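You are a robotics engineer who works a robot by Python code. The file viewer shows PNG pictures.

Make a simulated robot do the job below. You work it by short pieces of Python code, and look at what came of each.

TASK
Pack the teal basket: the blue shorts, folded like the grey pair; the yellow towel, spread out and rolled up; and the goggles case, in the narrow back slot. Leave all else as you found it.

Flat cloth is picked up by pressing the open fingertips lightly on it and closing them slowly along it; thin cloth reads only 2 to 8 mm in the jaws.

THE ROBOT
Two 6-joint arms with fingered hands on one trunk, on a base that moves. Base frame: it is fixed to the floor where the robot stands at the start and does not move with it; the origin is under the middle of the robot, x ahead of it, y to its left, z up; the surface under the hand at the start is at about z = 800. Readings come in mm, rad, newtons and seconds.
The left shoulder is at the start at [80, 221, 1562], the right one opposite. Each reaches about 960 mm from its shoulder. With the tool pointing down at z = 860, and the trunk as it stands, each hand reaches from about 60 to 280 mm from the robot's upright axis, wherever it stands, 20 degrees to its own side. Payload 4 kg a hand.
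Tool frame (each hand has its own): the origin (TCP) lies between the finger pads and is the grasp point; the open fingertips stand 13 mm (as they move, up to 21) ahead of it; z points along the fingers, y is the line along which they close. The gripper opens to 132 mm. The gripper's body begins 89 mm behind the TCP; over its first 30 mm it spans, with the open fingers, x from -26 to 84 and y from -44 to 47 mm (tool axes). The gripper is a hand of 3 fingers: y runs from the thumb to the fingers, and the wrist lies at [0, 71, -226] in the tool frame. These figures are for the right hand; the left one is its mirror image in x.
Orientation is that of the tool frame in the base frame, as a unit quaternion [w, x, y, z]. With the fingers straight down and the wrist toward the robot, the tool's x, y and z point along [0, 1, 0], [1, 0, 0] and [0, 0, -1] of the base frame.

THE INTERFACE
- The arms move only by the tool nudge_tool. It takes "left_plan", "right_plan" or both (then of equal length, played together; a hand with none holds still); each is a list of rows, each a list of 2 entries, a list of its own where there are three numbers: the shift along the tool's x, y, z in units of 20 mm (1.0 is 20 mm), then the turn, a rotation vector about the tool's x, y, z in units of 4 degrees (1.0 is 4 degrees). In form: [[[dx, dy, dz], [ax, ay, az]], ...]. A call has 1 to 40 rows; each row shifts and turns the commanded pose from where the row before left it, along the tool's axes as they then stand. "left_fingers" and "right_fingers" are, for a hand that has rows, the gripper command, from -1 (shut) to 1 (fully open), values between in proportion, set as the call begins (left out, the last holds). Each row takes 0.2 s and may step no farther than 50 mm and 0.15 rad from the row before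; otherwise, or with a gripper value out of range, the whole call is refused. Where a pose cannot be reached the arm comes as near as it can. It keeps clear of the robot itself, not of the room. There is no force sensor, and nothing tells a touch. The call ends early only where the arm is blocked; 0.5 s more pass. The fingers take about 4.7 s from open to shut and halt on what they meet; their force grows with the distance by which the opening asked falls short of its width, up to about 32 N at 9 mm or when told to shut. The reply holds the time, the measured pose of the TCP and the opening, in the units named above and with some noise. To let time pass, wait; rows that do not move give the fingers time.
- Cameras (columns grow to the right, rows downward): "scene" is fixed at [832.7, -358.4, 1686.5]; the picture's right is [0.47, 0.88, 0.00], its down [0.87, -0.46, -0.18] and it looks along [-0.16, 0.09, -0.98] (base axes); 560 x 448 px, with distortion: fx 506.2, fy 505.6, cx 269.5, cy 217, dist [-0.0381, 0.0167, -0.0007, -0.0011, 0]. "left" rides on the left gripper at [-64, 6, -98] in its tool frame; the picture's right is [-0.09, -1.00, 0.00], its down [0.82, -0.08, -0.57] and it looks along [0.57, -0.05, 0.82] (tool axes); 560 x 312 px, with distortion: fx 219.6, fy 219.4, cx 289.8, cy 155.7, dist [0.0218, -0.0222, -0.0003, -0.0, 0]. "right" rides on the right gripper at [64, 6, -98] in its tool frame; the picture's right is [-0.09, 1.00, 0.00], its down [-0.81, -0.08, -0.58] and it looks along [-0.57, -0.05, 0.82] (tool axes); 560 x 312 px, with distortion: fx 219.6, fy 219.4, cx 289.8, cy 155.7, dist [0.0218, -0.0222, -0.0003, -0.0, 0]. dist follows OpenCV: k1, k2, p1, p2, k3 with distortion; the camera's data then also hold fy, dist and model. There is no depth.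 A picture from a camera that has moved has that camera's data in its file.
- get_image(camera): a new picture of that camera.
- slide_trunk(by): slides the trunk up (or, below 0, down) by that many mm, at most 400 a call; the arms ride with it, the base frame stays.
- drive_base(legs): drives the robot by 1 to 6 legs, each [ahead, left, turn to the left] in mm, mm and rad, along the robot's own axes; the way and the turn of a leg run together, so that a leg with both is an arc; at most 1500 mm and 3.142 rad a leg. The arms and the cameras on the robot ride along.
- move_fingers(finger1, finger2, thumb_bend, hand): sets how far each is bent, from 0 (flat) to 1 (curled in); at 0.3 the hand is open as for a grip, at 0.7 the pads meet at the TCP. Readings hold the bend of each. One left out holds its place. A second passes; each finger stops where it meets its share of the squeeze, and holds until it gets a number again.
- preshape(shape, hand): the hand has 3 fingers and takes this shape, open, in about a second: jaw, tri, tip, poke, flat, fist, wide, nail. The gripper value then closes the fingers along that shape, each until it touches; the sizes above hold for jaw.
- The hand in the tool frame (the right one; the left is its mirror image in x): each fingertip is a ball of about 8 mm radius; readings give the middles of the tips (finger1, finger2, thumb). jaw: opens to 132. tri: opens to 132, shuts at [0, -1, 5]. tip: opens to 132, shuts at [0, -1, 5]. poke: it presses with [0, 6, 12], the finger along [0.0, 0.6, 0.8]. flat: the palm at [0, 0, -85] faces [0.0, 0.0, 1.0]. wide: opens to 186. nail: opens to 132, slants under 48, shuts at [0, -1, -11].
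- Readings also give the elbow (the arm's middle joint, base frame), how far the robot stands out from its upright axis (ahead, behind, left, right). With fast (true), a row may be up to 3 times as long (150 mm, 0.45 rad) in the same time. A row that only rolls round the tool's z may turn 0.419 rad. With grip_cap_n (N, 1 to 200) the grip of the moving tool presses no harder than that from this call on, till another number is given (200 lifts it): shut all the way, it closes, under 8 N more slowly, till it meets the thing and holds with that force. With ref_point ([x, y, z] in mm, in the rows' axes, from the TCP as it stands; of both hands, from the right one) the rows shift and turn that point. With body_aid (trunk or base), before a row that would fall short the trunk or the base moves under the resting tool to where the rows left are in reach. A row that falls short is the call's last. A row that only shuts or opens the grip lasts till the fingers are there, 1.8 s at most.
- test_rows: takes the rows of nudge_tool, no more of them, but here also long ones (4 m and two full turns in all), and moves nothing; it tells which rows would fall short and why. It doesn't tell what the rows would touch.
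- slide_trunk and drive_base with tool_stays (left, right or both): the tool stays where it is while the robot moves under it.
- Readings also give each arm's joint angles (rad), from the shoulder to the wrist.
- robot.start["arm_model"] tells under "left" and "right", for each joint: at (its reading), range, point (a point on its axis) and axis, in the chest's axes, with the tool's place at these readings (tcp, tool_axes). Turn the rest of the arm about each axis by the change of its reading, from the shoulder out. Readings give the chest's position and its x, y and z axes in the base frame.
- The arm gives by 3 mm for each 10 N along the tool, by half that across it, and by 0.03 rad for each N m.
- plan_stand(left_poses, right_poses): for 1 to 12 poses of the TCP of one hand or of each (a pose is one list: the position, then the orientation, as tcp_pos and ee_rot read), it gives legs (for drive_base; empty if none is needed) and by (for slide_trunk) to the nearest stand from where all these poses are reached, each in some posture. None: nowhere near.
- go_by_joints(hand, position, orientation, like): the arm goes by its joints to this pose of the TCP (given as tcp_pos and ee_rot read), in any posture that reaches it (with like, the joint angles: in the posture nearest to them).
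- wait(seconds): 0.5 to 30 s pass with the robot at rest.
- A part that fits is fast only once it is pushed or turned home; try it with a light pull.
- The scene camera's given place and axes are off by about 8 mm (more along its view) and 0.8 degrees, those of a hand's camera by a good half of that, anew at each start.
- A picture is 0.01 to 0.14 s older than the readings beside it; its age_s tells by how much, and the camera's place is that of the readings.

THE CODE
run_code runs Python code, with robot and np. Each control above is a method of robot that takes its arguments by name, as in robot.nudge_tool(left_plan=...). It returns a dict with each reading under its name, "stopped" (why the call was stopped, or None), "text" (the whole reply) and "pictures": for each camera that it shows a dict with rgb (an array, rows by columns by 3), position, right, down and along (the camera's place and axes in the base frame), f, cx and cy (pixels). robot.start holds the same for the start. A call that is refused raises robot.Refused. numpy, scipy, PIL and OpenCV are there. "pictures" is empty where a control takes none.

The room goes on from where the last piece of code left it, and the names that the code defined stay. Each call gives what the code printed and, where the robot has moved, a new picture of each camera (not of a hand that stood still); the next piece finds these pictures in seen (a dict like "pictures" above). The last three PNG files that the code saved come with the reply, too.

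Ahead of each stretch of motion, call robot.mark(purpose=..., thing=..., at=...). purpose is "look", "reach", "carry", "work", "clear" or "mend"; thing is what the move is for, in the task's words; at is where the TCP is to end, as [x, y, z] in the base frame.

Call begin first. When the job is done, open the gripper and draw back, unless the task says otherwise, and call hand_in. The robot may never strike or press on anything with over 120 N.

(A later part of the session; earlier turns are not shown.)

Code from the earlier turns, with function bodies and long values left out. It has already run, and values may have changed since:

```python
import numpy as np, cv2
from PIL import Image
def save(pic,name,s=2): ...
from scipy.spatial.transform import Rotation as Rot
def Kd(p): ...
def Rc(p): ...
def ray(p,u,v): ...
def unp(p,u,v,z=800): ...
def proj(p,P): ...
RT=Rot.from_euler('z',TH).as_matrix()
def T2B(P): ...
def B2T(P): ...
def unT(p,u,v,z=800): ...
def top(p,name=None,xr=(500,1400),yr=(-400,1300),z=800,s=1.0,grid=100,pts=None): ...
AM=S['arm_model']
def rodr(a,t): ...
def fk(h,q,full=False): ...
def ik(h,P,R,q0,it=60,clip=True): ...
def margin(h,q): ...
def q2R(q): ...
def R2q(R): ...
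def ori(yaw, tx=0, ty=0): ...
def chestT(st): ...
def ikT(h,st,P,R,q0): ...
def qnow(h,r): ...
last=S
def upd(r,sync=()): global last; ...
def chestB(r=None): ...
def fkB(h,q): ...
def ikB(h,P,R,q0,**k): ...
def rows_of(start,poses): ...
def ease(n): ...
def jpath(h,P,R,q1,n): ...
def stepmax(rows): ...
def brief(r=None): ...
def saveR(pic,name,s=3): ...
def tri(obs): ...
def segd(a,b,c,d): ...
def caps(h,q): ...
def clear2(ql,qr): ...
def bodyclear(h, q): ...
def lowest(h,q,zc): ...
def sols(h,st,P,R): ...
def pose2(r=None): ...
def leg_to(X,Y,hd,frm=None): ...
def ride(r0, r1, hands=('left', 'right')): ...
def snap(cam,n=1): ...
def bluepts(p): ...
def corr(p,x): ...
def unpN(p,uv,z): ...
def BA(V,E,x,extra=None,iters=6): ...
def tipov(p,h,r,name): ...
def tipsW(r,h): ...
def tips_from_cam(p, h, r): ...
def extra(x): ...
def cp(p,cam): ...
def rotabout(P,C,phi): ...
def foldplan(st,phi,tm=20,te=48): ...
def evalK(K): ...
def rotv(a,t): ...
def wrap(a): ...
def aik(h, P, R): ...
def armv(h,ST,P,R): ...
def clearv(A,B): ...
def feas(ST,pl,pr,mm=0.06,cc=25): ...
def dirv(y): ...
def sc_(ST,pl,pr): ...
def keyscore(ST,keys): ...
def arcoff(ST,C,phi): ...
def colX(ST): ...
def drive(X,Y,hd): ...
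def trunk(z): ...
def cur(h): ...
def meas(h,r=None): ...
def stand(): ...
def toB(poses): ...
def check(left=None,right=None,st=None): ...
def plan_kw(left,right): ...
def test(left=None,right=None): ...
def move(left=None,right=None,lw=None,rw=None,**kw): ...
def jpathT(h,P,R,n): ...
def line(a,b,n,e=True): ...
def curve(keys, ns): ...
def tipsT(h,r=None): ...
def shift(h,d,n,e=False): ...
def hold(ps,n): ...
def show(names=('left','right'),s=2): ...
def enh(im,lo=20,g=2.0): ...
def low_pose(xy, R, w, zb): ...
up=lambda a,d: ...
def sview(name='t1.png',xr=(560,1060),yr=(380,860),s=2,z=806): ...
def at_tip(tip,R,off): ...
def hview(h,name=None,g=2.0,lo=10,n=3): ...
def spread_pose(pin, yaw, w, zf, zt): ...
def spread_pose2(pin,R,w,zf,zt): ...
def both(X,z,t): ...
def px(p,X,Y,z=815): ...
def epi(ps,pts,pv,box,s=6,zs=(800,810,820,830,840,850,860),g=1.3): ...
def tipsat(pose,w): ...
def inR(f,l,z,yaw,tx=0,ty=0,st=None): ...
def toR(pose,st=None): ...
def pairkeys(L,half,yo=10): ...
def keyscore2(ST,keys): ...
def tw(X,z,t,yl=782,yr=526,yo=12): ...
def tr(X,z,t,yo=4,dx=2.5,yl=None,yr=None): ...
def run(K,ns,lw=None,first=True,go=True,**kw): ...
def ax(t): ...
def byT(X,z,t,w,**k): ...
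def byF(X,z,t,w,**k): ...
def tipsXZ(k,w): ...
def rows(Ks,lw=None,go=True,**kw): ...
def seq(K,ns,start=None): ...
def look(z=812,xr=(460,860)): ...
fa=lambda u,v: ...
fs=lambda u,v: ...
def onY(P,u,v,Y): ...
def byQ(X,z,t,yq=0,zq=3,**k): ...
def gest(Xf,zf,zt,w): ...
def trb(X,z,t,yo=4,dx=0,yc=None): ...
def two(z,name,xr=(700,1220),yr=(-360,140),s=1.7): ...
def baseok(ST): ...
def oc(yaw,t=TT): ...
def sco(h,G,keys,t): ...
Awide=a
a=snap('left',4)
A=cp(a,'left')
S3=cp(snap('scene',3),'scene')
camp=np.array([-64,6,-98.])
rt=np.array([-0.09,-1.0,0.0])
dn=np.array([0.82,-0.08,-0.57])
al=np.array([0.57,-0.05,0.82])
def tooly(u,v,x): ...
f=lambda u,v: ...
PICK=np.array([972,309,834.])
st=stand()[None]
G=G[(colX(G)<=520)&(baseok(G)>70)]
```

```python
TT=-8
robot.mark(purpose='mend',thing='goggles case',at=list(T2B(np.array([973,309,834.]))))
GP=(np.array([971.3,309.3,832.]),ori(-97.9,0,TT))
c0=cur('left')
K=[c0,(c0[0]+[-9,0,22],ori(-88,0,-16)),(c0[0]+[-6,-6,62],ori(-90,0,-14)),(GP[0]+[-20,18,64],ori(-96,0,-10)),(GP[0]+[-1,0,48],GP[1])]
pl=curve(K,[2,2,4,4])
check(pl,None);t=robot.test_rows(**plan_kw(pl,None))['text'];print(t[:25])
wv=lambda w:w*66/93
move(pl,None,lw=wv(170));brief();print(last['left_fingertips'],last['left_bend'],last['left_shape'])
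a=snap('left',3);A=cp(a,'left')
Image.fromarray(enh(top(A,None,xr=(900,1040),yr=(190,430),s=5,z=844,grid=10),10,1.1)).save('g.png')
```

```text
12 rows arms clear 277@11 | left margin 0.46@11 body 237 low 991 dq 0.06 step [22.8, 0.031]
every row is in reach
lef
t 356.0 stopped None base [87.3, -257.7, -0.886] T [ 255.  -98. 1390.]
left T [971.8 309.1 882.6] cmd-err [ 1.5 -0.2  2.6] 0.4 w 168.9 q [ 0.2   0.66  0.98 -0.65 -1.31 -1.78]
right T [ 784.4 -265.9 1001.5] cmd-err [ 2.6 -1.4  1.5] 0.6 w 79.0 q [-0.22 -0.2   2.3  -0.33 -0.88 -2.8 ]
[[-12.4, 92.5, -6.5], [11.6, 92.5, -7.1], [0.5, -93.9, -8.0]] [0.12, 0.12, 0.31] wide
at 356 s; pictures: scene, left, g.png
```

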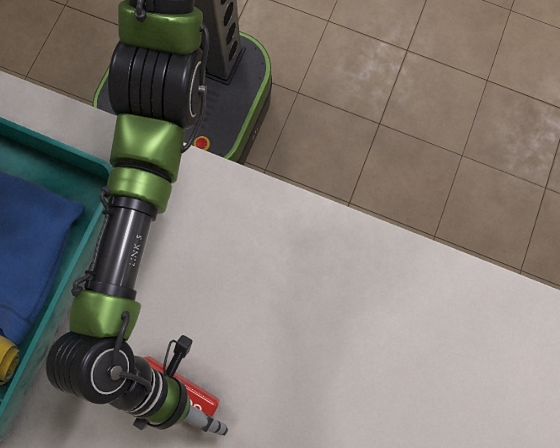

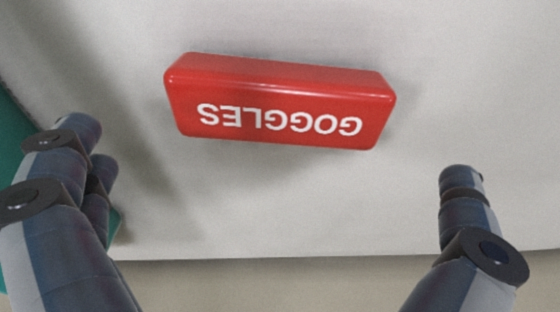

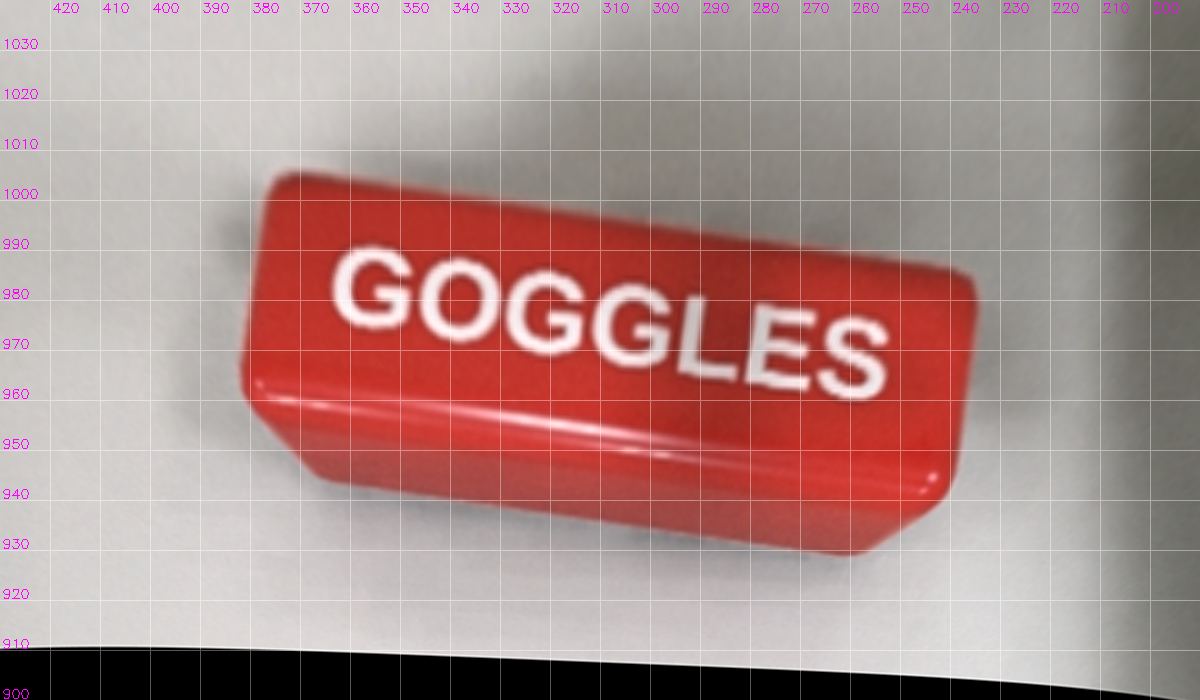

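```python
GP=(np.array([971.6,308.8,831.]),ori(-97.9,0,TT))
pl=line(cur('left'),GP,4)
move(pl,None);brief();print(tipsT('left').round(1))
hview('left','hl.png',1.05,3)
sview('t1.png',xr=(860,1060),yr=(160,460),s=3,z=840)
```

```text
t 357.2 stopped None base [87.3, -257.7, -0.886] T [ 255.  -98. 1390.]
left T [973.4 308.6 833.3] cmd-err [ 1.8 -0.2  2.3] 0.4 w 168.9 q [ 0.2   0.7   0.78 -0.69 -1.17 -1.67]
right T [ 784.3 -265.9 1001.6] cmd-err [ 2.5 -1.4  1.6] 0.6 w 79.0 q [-0.22 -0.2   2.3  -0.33 -0.88 -2.8 ]
[[947.7 218.7 836.2]
 [971.2 215.4 840.3]
 [985.4 401.5 843. ]]
at 357 s; pictures: scene, left, hl.png, t1.png
```

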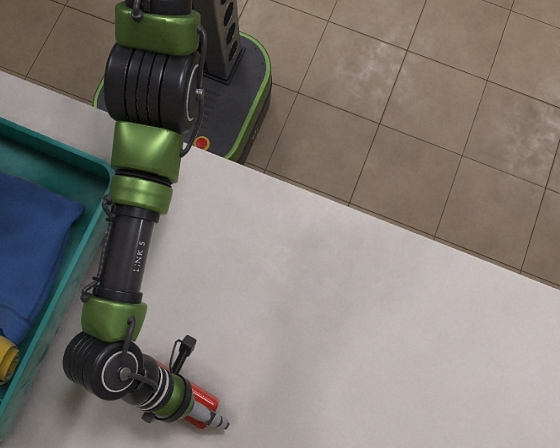

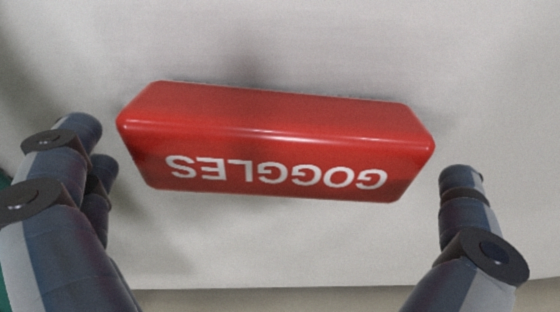

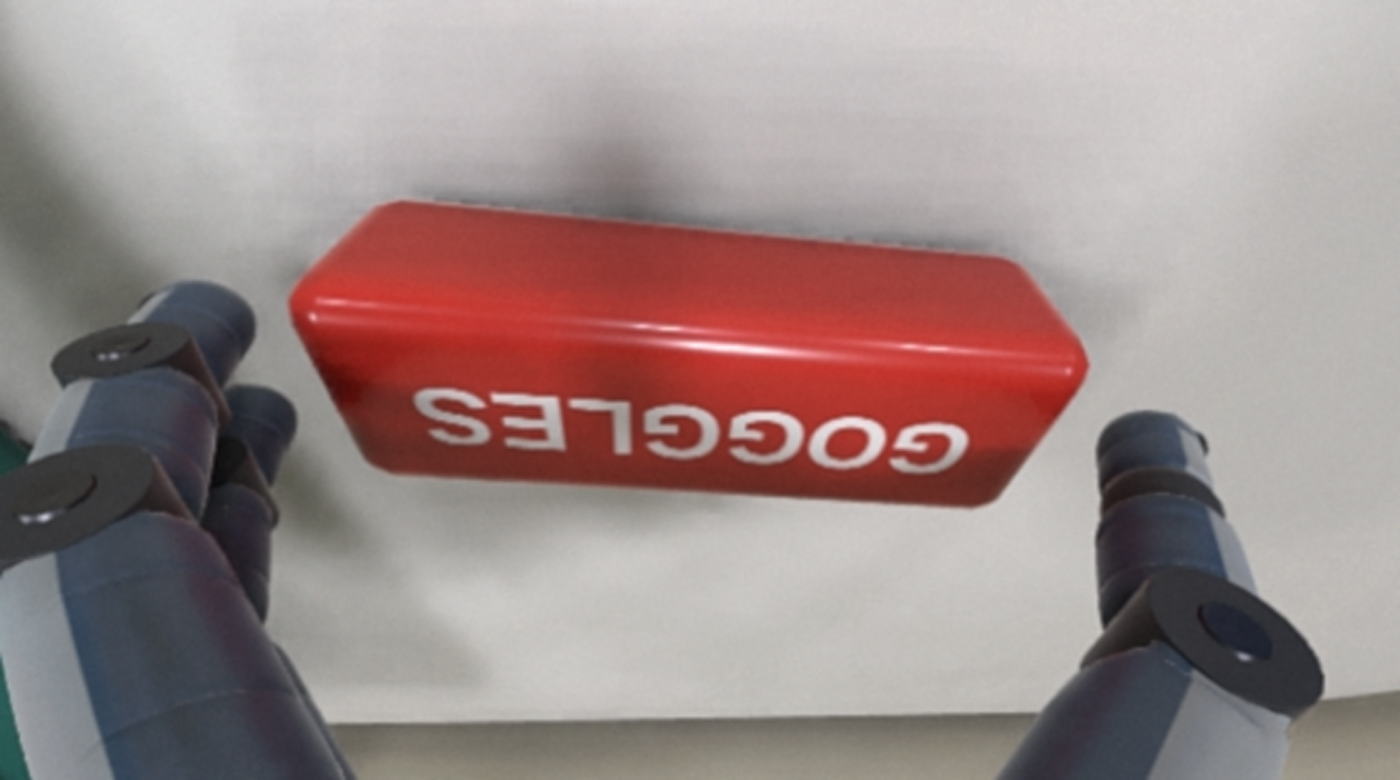

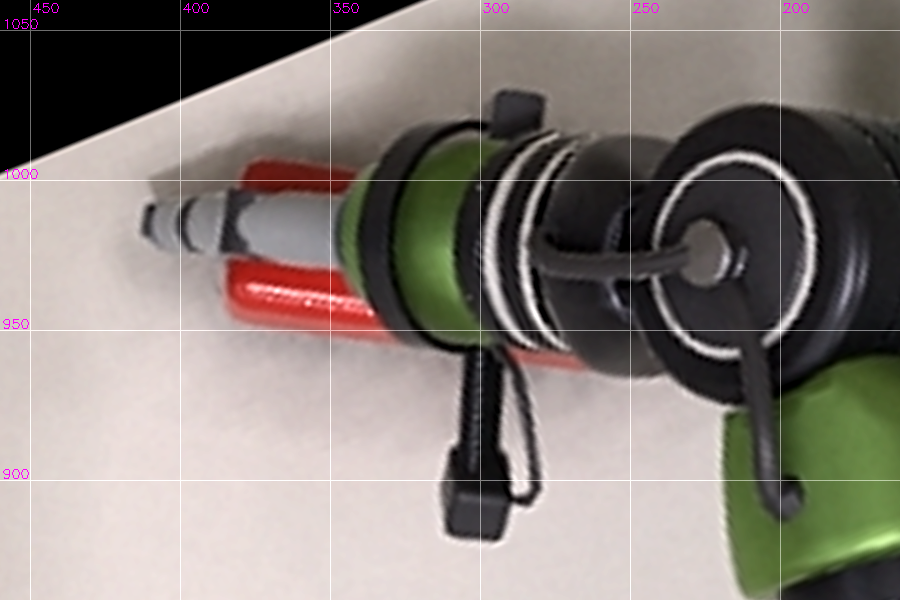

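```python
a=snap('left',4);A=cp(a,'left')
def boxpts(c,yaw,L=148,W=49,z0=801.5,z1=845.5,r=6):
    R=Rot.from_euler('z',yaw,degrees=True).as_matrix();o=[]
    for sx in(-1,1):
        for sy in(-1,1):
            for z in(z0+r,z1-r): o.append(np.array([c[0],c[1],0])+R@[sx*(W/2-r),sy*(L/2-r),0]+[0,0,z])
    return np.array(o)
im=cv2.resize(enh(a['rgb'],5,1.1),None,fx=3,fy=3,interpolation=cv2.INTER_CUBIC)
def circ(P,r,col):
    uv=proj(A,T2B(np.array(P)))[0];d=np.dot(T2B(np.array(P))-A['position'],A['along']);cv2.circle(im,tuple((uv*3+1).round().astype(int).tolist()),int(r*219.6/d*3),col,1)
for P in boxpts((973,308.8),-7.9): circ(P,6,(0,255,0))
for P in tipsT('left'): circ(P,8,(255,255,0))
Image.fromarray(im).save('o.png')
```

```text
at 357 s; pictures: o.png
```

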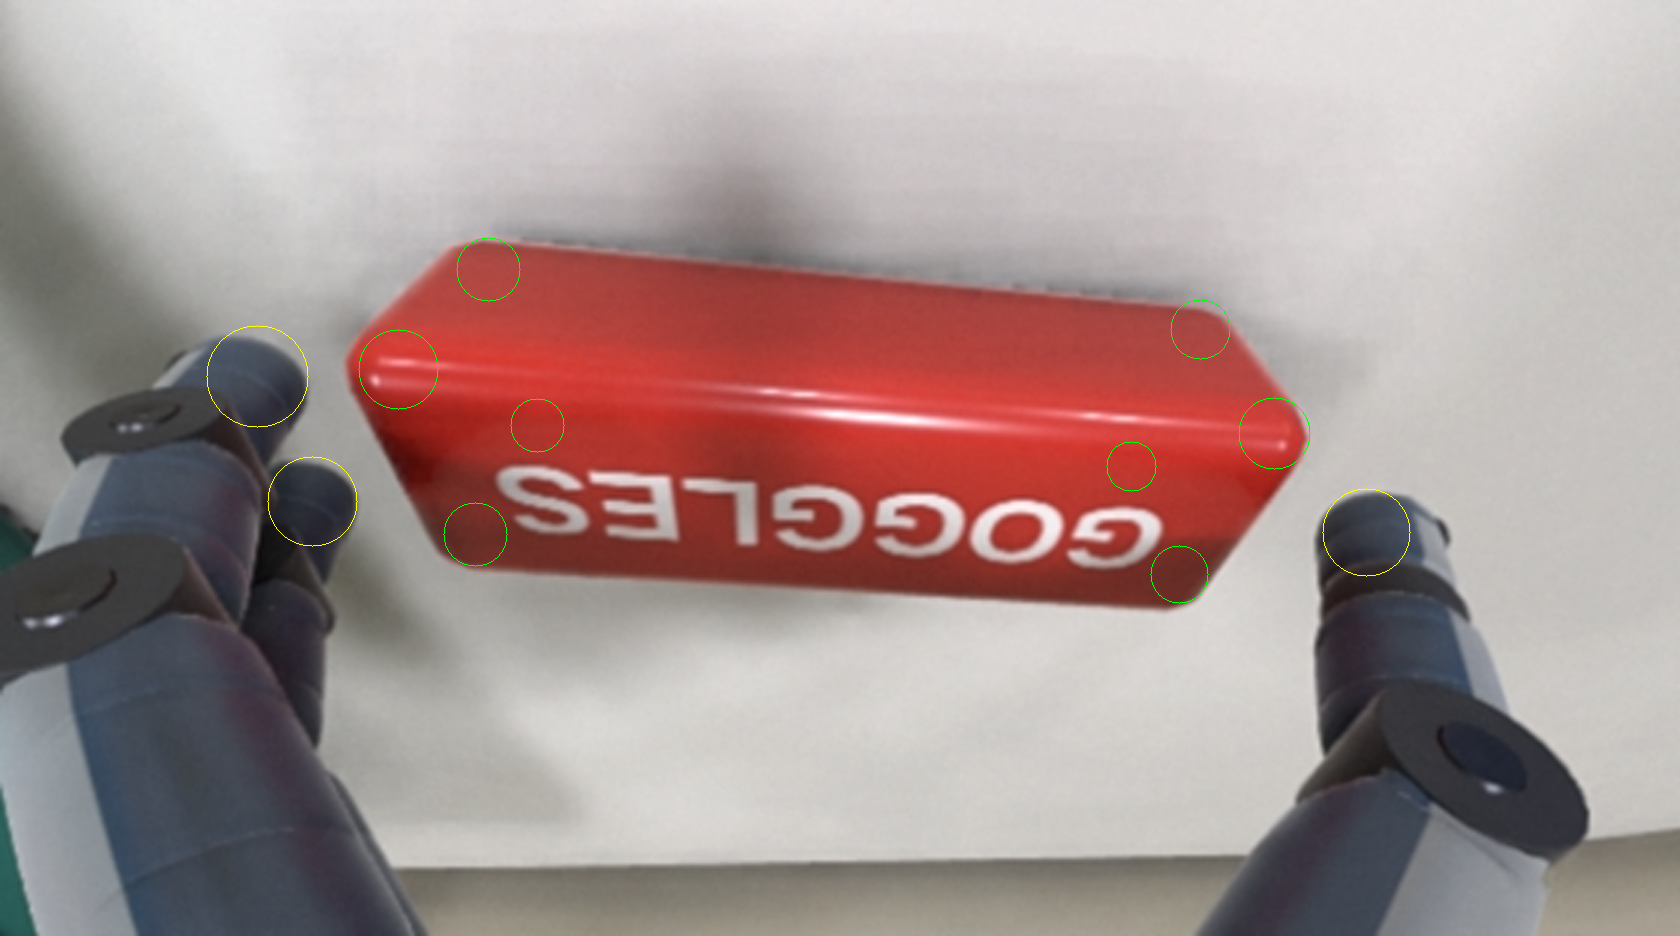

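```python
move([cur('left')],None,lw=wv(139),grip_cap_n=6);brief();print(last['left_fingertips'],last['left_bend']);print(tipsT('left').round(1))
hview('left','hl.png',1.05,3)
```

```text
t 358.4 stopped None base [87.3, -257.7, -0.886] T [ 255.  -98. 1390.]
left T [973.4 308.8 834.2] cmd-err [ 1.8 -0.   3.2] 0.5 w 153.1 q [ 0.2   0.7   0.78 -0.69 -1.17 -1.67]
right T [ 784.1 -265.9 1001.6] cmd-err [ 2.3 -1.4  1.6] 0.6 w 79.0 q [-0.22 -0.2   2.3  -0.33 -0.88 -2.8 ]
[[-11.1, 85.0, -2.4], [11.3, 84.7, -0.4], [0.3, -84.4, -0.4]] [0.2, 0.2, 0.31]
[[950.7 226.1 833.1]
 [973.  223.3 834.4]
 [985.1 392.4 836.4]]
at 358 s; pictures: scene, left, hl.png
```

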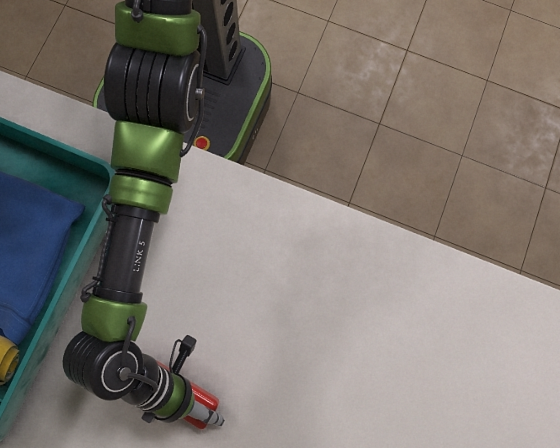

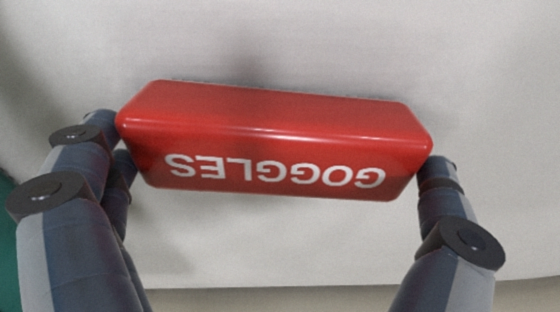

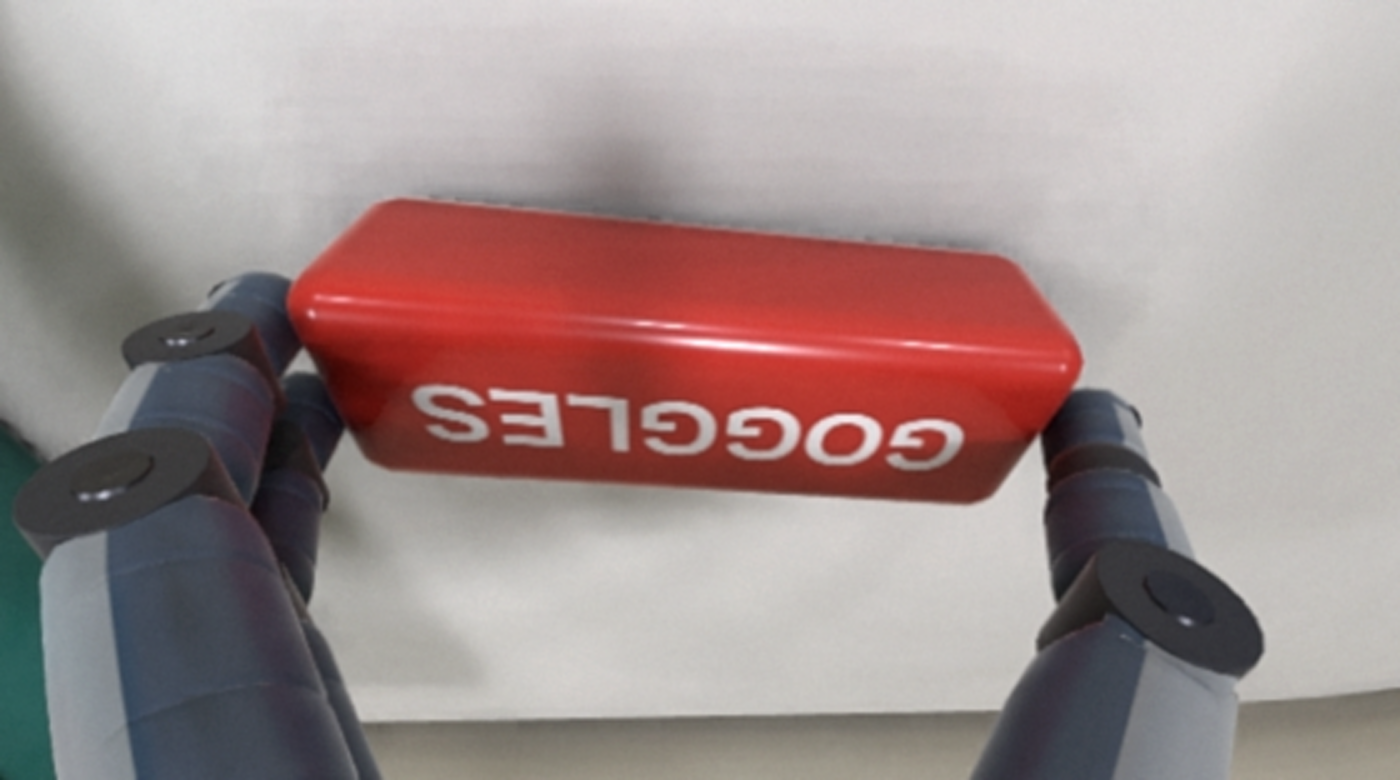

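```python
robot.mark(purpose='carry',thing='goggles case',at=list(T2B(np.array([1129,-55,838.]))))
g0=snap('left',3)
move([up(cur('left'),d) for d in (2,6,11,14)],None);brief();print(last['left_fingertips'],last['left_bend'])
g1=snap('left',3)
def cmpi(g0,g1,name='c.png'):
    ims=[cv2.resize(enh(q['rgb'][50:260,40:520],5,1.1),None,fx=3,fy=3,interpolation=cv2.INTER_CUBIC) for q in (g0,g1)]
    Image.fromarray(np.vstack(ims)).save(name)
    def redm(q): r=q['rgb'].astype(float); return (r[...,0]>1.7*r[...,1])&(r[...,0]>50)
    for q in (g0,g1):
        m=redm(q); yy,xx=np.nonzero(m); print(m.sum(),xx.mean().round(1),yy.mean().round(1),xx.min(),xx.max(),yy.min(),yy.max())
cmpi(g0,g1)
```

```text
t 359.8 stopped None base [87.3, -257.7, -0.886] T [ 255.  -98. 1390.]
left T [987.4 322.8 847.9] cmd-err [1.8 0.  2.9] 0.5 w 153.3 q [ 0.22  0.76  0.7  -0.69 -1.15 -1.68]
right T [ 784.1 -266.  1001.6] cmd-err [ 2.3 -1.6  1.6] 0.6 w 79.0 q [-0.22 -0.2   2.3  -0.33 -0.88 -2.8 ]
[[-12.1, 82.2, 0.7], [11.0, 82.0, 0.3], [0.5, -80.5, -0.2]] [0.23, 0.23, 0.32]
26420 271.1 138.2 101 432 80 199
24118 269.5 130.4 123 424 79 184
at 360 s; pictures: scene, left, c.png
```

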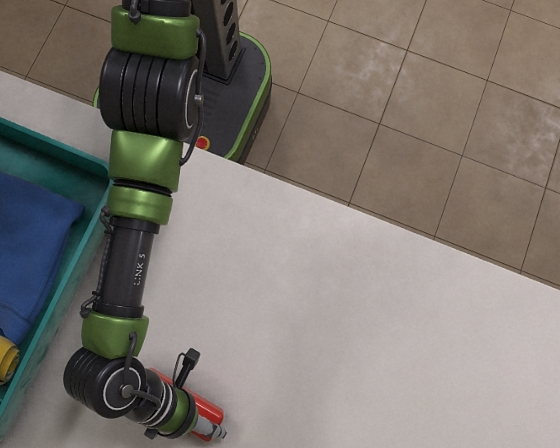

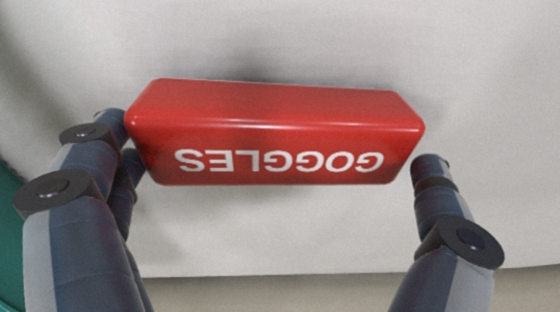

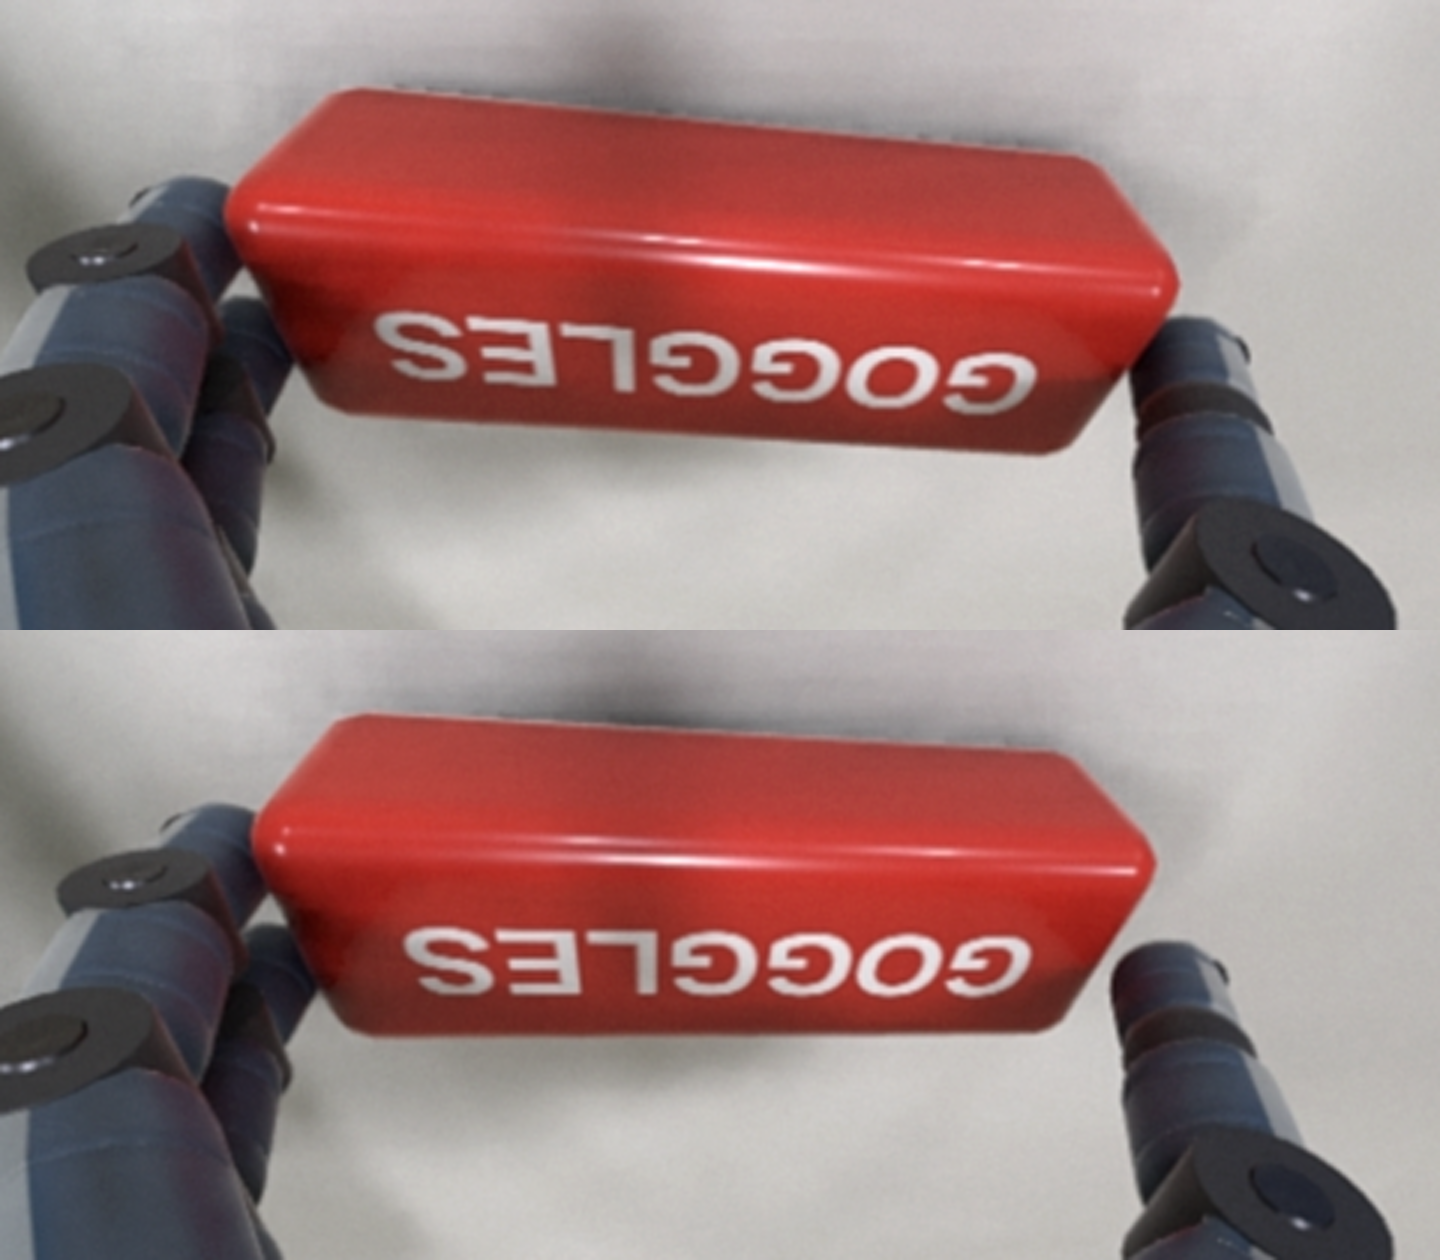

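```python
from scipy.optimize import least_squares
a=snap('left',4);A=cp(a,'left');S4=cp(snap('scene',3),'scene')
Image.fromarray(np.hstack([enh(top(P,None,xr=(920,1050),yr=(220,420),s=4,z=844,grid=10),10,1.2) for P in (S4,A)])).save('g.png')
# finger outline from calibrated camera, in the tool frame
P0,R0m=meas('left')
def toolpt(u,v,x):
    o=R0m.T@(B2T(np.array(A['position']))-P0); d=R0m.T@(RT.T@ray(A,u,v)); return (o+d*(x-o[0])/d[0]).round(1)
for nm,uv,x in (('w50 dist',(175,128),-21.5),('w50 mid',(103,179),-23),('w50 tmid',(439,226),-11.5),('w50 tip',(218,129),-12),('w50 ttip',(344,157),0),('w84 dist',(142.3,127),-21.5),('w84 mid',(77,181.3),-23),('w84 tip',(186,124),-12),('w84 ttip',(371.5,159),0),('w84 tmid',(459,231.3),-11.5)):
    print(nm,toolpt(*uv,x))
print(tipsT('left').round(1))
```

```text
w50 dist [-21.5  45.2 -18.7]
w50 mid [-23.   50.2 -52.7]
w50 tmid [-11.5 -52.7 -52.1]
w50 tip [-12.   33.8   0.6]
w50 ttip [  0.  -34.6   2.1]
w84 dist [-21.5  57.3 -20.1]
w84 mid [-23.   56.  -54.3]
w84 tip [-12.   50.5   3. ]
w84 ttip [  0.  -50.5   2.2]
w84 tmid [-11.5 -58.6 -53.9]
[[964.5 243.1 843.6]
 [987.1 240.1 847.3]
 [998.7 402.5 850. ]]
at 360 s; pictures: g.png
```

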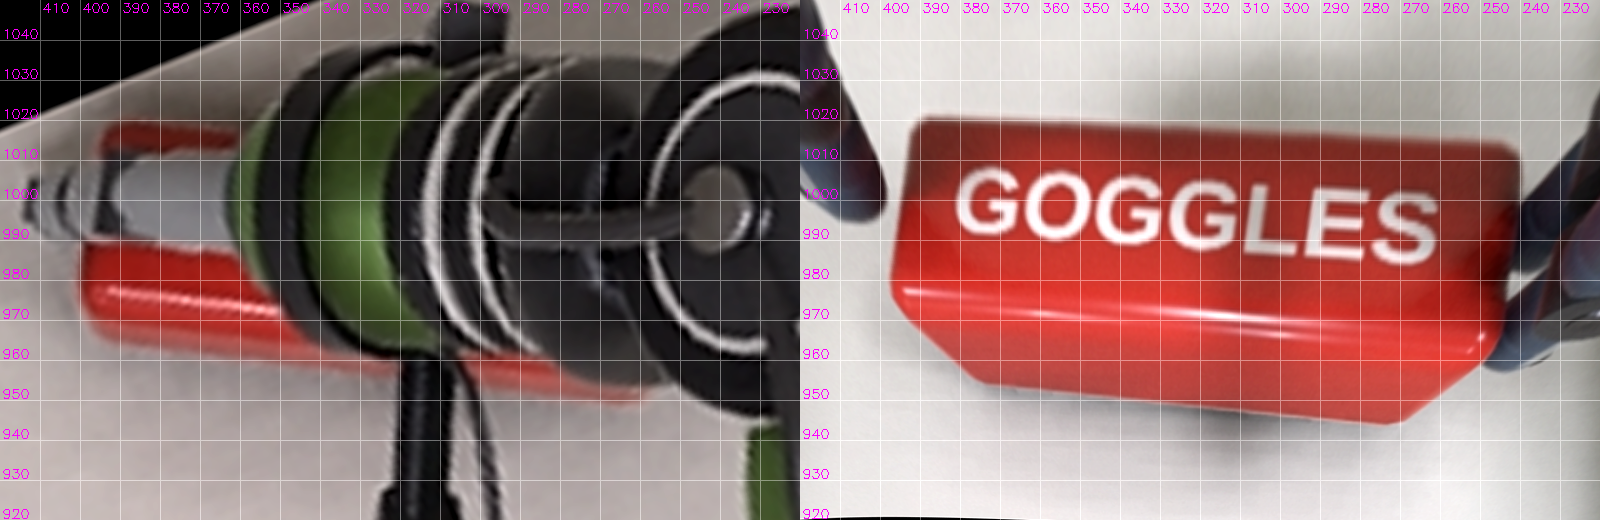

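```python
import inspect
brief()
```

```text
t 359.8 stopped None base [87.3, -257.7, -0.886] T [ 255.  -98. 1390.]
left T [987.4 322.8 847.9] cmd-err [1.8 0.  2.9] 0.5 w 153.3 q [ 0.22  0.76  0.7  -0.69 -1.15 -1.68]
right T [ 784.1 -266.  1001.6] cmd-err [ 2.3 -1.6  1.6] 0.6 w 79.0 q [-0.22 -0.2   2.3  -0.33 -0.88 -2.8 ]
at 360 s; pictures: none, as the robot has not moved
```

```python
print(tipsT('left').round(1)); print(cur('left')[0].round(1),cur('left')[1].round(3))
pl_=hview('left','l.png',g=1.4)
ps_=sview('t1.png',xr=(800,1250),yr=(0,560),s=2,z=830)
print(last['text'])
```

```text
[[964.5 243.1 843.6]
 [987.1 240.1 847.3]
 [998.7 402.5 850. ]]
[985.6 322.8 845. ] [[ 0.981 -0.136  0.139]
 [-0.137 -0.991  0.   ]
 [ 0.138 -0.019 -0.99 ]]
t: 359.8
left_tcp_pos: [881.0, -550.4, 847.9]
left_ee_rot: [0.025, 0.872, -0.483, 0.069]
left_gripper_width: 153.3
left_shape: wide
left_bend: [0.23, 0.23, 0.32]
left_fingertips: [[-12.1, 82.2, 0.7], [11.0, 82.0, 0.3], [0.5, -80.5, -0.2]]
left_joint angles: [0.218, 0.764, 0.0, 0.698, -0.693, -1.15, -1.676]
left_elbow: [533.0, -354.0, 1146.0]
right_tcp_pos: [298.9, -772.2, 1001.6]
right_ee_rot: [0.107, -0.291, 0.915, -0.256]
right_gripper_width: 79.0
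right_shape: jaw
right_bend: [0.46, 0.47, 0.46]
right_fingertips: [[12.1, 47.2, 4.9], [-12.3, 46.2, 5.4], [0.0, -48.2, 3.5]]
right_joint angles: [-0.22, -0.197, 0.0, 2.3, -0.328, -0.878, -2.796]
right_elbow: [-63.0, -436.0, 1015.0]
left joints allow a turn about the tool's z of: [1.047, -0.349]
trunk travel left (down, up): [-643.0, 197.0]
robot x, y, heading: [87.3, -257.7, -0.886]
stands out: [750.0, 290.0, 520.0, 310.0]
chest position: [88.0, -258.6, 1390.1]
chest axes: [[0.636, -0.7717, -0.0023], [0.7717, 0.636, -0.0003], [0.0017, -0.0016, 1.0]]
at 360 s; pictures: l.png, t1.png
```

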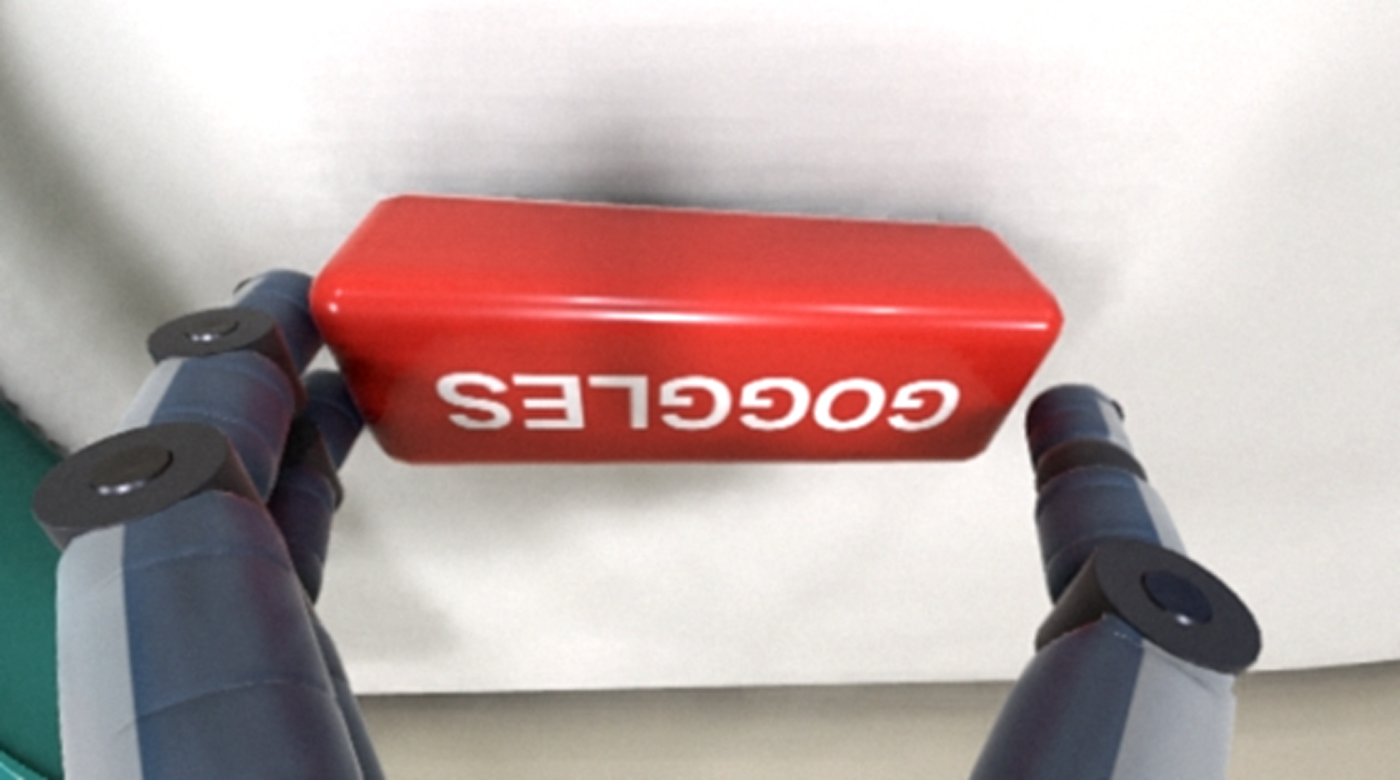

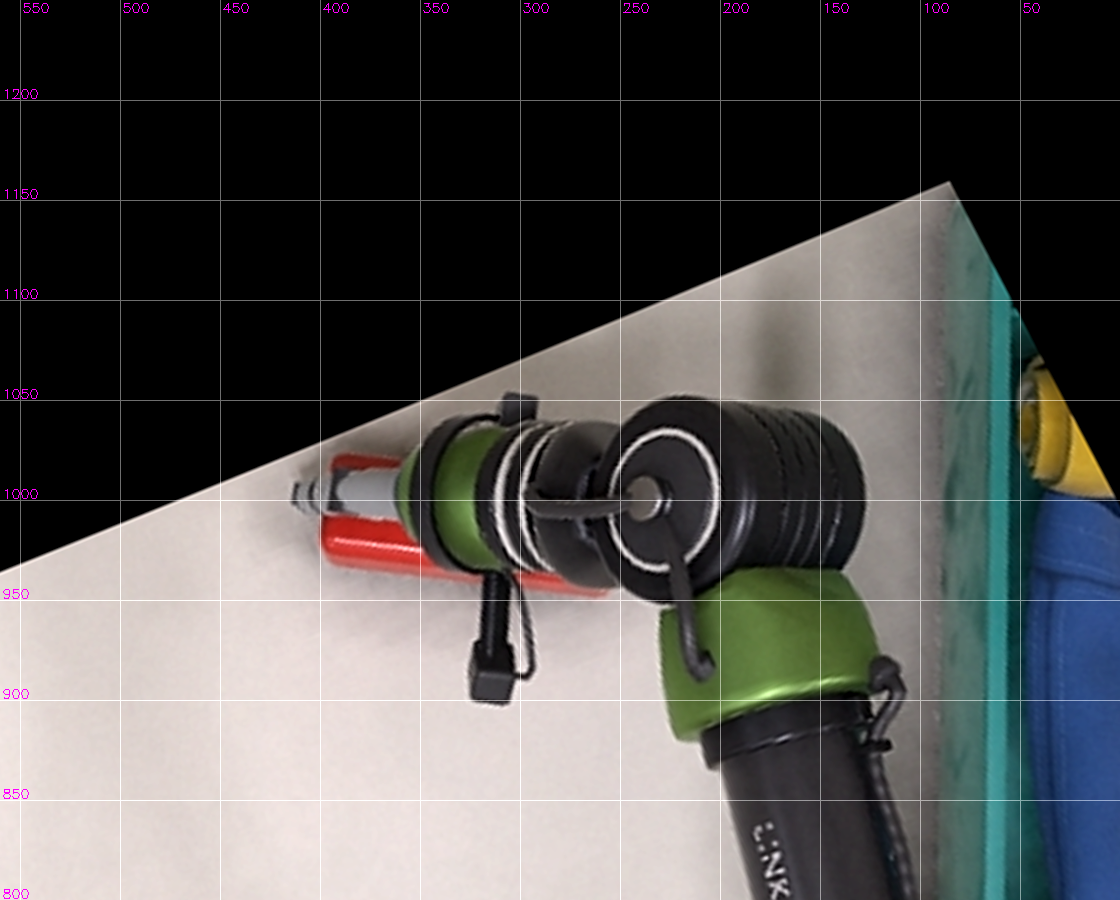

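```python
st=stand();print(st)
print(AM['left']['range'] if 'range' in AM['left'] else AM['left'].keys())
for P in ([992,365,843],[988,320,843],[983,275,843]):
  for t in (0,-5,-10):
    s=''
    for y in (262,240,220,200,185,173):
        o=armv('left',st,np.array(P,float),ori(y,0,t)); s+=' y%d m%.2f q7 %.2f|'%(y,o['m'][0],o['q'][0,-1])
    print(P,t,s)
print(G.shape,G.min(0),G.max(0))
```

```text
[ 2.53697012e+02 -9.83280523e+01 -6.64060649e-01  1.39010000e+03]
[[-1.8675, 1.8675], [-1.15192, 2.16421], [0.0, 0.0], [0.03491, 2.56563], [-2.86234, 2.86234], [-2.00713, 2.00713], [-3.00197, 3.00197]]
[992, 365, 843] 0  y262 m-1.00 q7 -1.65| y240 m-1.00 q7 -2.00| y220 m0.06 q7 -2.58| y200 m-0.13 q7 3.13| y185 m0.08 q7 2.71| y173 m-0.01 q7 2.38|
[992, 365, 843] -5  y262 m-1.00 q7 -1.58| y240 m0.10 q7 -2.10| y220 m0.23 q7 -2.60| y200 m-0.11 q7 3.11| y185 m0.24 q7 2.67| y173 m0.18 q7 2.36|
[992, 365, 843] -10  y262 m0.05 q7 -1.66| y240 m0.26 q7 -2.10| y220 m0.35 q7 -2.60| y200 m-0.08 q7 3.08| y185 m0.34 q7 2.63| y173 m0.29 q7 2.31|
[988, 320, 843] 0  y262 m-1.00 q7 -1.59| y240 m0.08 q7 -2.08| y220 m0.24 q7 -2.54| y200 m-0.05 q7 -3.06| y185 m0.18 q7 2.83| y173 m0.23 q7 2.52|
[988, 320, 843] -5  y262 m0.01 q7 -1.65| y240 m0.26 q7 -2.08| y220 m0.37 q7 -2.53| y200 m-0.07 q7 -3.07| y185 m0.20 q7 2.80| y173 m0.36 q7 2.49|
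[988, 320, 843] -10  y262 m0.22 q7 -1.66| y240 m0.38 q7 -2.07| y220 m0.47 q7 -2.52| y200 m-0.08 q7 -3.08| y185 m0.24 q7 2.76| y173 m0.45 q7 2.44|
[983, 275, 843] 0  y262 m-0.11 q7 -1.61| y240 m0.22 q7 -2.06| y220 m0.36 q7 -2.48| y200 m0.03 q7 -2.97| y185 m0.07 q7 2.93| y173 m0.37 q7 2.63|
[983, 275, 843] -5  y262 m0.17 q7 -1.64| y240 m0.37 q7 -2.04| y220 m0.47 q7 -2.47| y200 m0.03 q7 -2.97| y185 m0.09 q7 2.91| y173 m0.40 q7 2.60|
[983, 275, 843] -10  y262 m0.33 q7 -1.63| y240 m0.48 q7 -2.02| y220 m0.56 q7 -2.44| y200 m0.03 q7 -2.97| y185 m0.12 q7 2.88| y173 m0.45 q7 2.55|
(6852, 4) [ 250. -150.  -60. 1340.] [ 475.  150.    0. 1390.]
at 360 s; pictures: none, as the robot has not moved
```

```python
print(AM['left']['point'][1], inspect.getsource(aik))
GG=np.array([[x,y,h,z] for x in range(250,501,25) for y in range(-200,301,25) for h in range(-60,31,5) for z in (1290,1340,1390)],float)
GG=GG[baseok(GG)>70]
print(len(GG))
for y0 in (180,360):
  for nm,P,y,ts in (('pick',[993,365,843],y0-7,(0,-5,-10)),('slot',[1131,-50,866],y0-1,(-5,-10,-15,-20,-25))):
    for t in ts:
        sc=sco('left',GG,[(P,y)],t); i=np.argsort(-sc)[:1]
        o=armv('left',GG[i],np.array(P,float),ori(y,0,t))
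        print(y0,nm,t,GG[i[0]],sc[i].round(0),'n>30:',(sc>30).sum(),o['q'][0].round(2))
```

```text
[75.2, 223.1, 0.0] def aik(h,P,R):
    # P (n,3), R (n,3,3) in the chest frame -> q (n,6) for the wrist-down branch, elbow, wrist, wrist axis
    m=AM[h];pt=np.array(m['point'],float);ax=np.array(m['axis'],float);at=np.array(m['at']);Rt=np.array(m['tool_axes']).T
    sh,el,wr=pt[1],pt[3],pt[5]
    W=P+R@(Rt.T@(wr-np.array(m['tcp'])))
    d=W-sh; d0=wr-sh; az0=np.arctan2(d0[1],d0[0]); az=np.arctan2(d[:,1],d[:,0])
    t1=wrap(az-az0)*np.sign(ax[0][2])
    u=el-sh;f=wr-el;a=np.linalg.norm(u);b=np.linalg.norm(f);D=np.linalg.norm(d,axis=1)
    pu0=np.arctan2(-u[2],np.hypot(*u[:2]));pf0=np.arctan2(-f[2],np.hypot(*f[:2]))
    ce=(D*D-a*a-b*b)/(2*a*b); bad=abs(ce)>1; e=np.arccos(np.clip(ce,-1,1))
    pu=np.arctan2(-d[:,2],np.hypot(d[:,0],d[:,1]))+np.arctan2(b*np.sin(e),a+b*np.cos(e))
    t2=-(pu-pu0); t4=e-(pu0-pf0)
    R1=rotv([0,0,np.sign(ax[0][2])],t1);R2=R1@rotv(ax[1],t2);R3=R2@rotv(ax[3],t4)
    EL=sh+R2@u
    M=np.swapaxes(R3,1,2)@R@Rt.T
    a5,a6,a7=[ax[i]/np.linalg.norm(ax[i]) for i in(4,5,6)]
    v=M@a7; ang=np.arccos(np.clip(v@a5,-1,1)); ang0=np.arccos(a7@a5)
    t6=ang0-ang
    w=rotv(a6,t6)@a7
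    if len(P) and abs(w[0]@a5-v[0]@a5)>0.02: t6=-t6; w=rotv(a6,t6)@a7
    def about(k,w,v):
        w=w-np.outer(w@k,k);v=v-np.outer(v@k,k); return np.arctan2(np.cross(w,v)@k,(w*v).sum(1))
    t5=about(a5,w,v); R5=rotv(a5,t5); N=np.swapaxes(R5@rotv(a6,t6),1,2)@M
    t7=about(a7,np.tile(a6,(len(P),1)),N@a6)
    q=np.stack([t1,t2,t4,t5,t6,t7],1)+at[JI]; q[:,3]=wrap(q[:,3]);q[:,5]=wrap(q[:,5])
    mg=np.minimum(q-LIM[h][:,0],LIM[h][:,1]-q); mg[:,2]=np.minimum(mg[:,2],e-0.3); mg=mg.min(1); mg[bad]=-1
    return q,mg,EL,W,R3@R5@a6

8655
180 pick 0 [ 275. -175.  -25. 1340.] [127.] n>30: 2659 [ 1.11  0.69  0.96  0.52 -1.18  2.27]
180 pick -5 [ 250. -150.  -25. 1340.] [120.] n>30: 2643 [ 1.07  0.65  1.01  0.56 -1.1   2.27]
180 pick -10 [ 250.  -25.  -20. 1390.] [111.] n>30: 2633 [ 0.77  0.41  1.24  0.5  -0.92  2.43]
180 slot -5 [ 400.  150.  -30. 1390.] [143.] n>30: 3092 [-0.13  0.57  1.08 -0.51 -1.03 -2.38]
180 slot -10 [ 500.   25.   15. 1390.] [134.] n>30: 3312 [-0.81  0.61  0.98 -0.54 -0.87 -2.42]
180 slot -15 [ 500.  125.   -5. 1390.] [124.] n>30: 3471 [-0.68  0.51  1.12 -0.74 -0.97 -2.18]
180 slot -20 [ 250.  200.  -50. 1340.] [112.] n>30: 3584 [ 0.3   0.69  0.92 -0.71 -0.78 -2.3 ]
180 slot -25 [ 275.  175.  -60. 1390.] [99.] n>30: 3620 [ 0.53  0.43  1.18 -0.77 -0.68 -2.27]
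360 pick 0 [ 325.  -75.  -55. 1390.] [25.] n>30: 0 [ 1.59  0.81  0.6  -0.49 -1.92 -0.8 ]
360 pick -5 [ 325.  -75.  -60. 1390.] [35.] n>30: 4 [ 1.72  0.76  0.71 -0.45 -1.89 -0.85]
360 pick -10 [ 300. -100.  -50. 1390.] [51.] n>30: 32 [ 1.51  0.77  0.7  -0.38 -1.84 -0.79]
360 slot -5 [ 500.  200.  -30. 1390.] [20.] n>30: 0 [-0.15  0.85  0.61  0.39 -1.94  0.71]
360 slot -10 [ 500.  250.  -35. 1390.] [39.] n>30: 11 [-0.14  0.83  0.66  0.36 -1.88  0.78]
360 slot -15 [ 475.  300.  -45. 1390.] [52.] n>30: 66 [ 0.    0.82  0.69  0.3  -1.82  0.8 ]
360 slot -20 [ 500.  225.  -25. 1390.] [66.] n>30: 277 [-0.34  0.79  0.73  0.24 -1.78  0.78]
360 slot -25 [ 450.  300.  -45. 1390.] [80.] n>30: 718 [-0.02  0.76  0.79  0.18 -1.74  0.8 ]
at 360 s; pictures: none, as the robot has not moved
```

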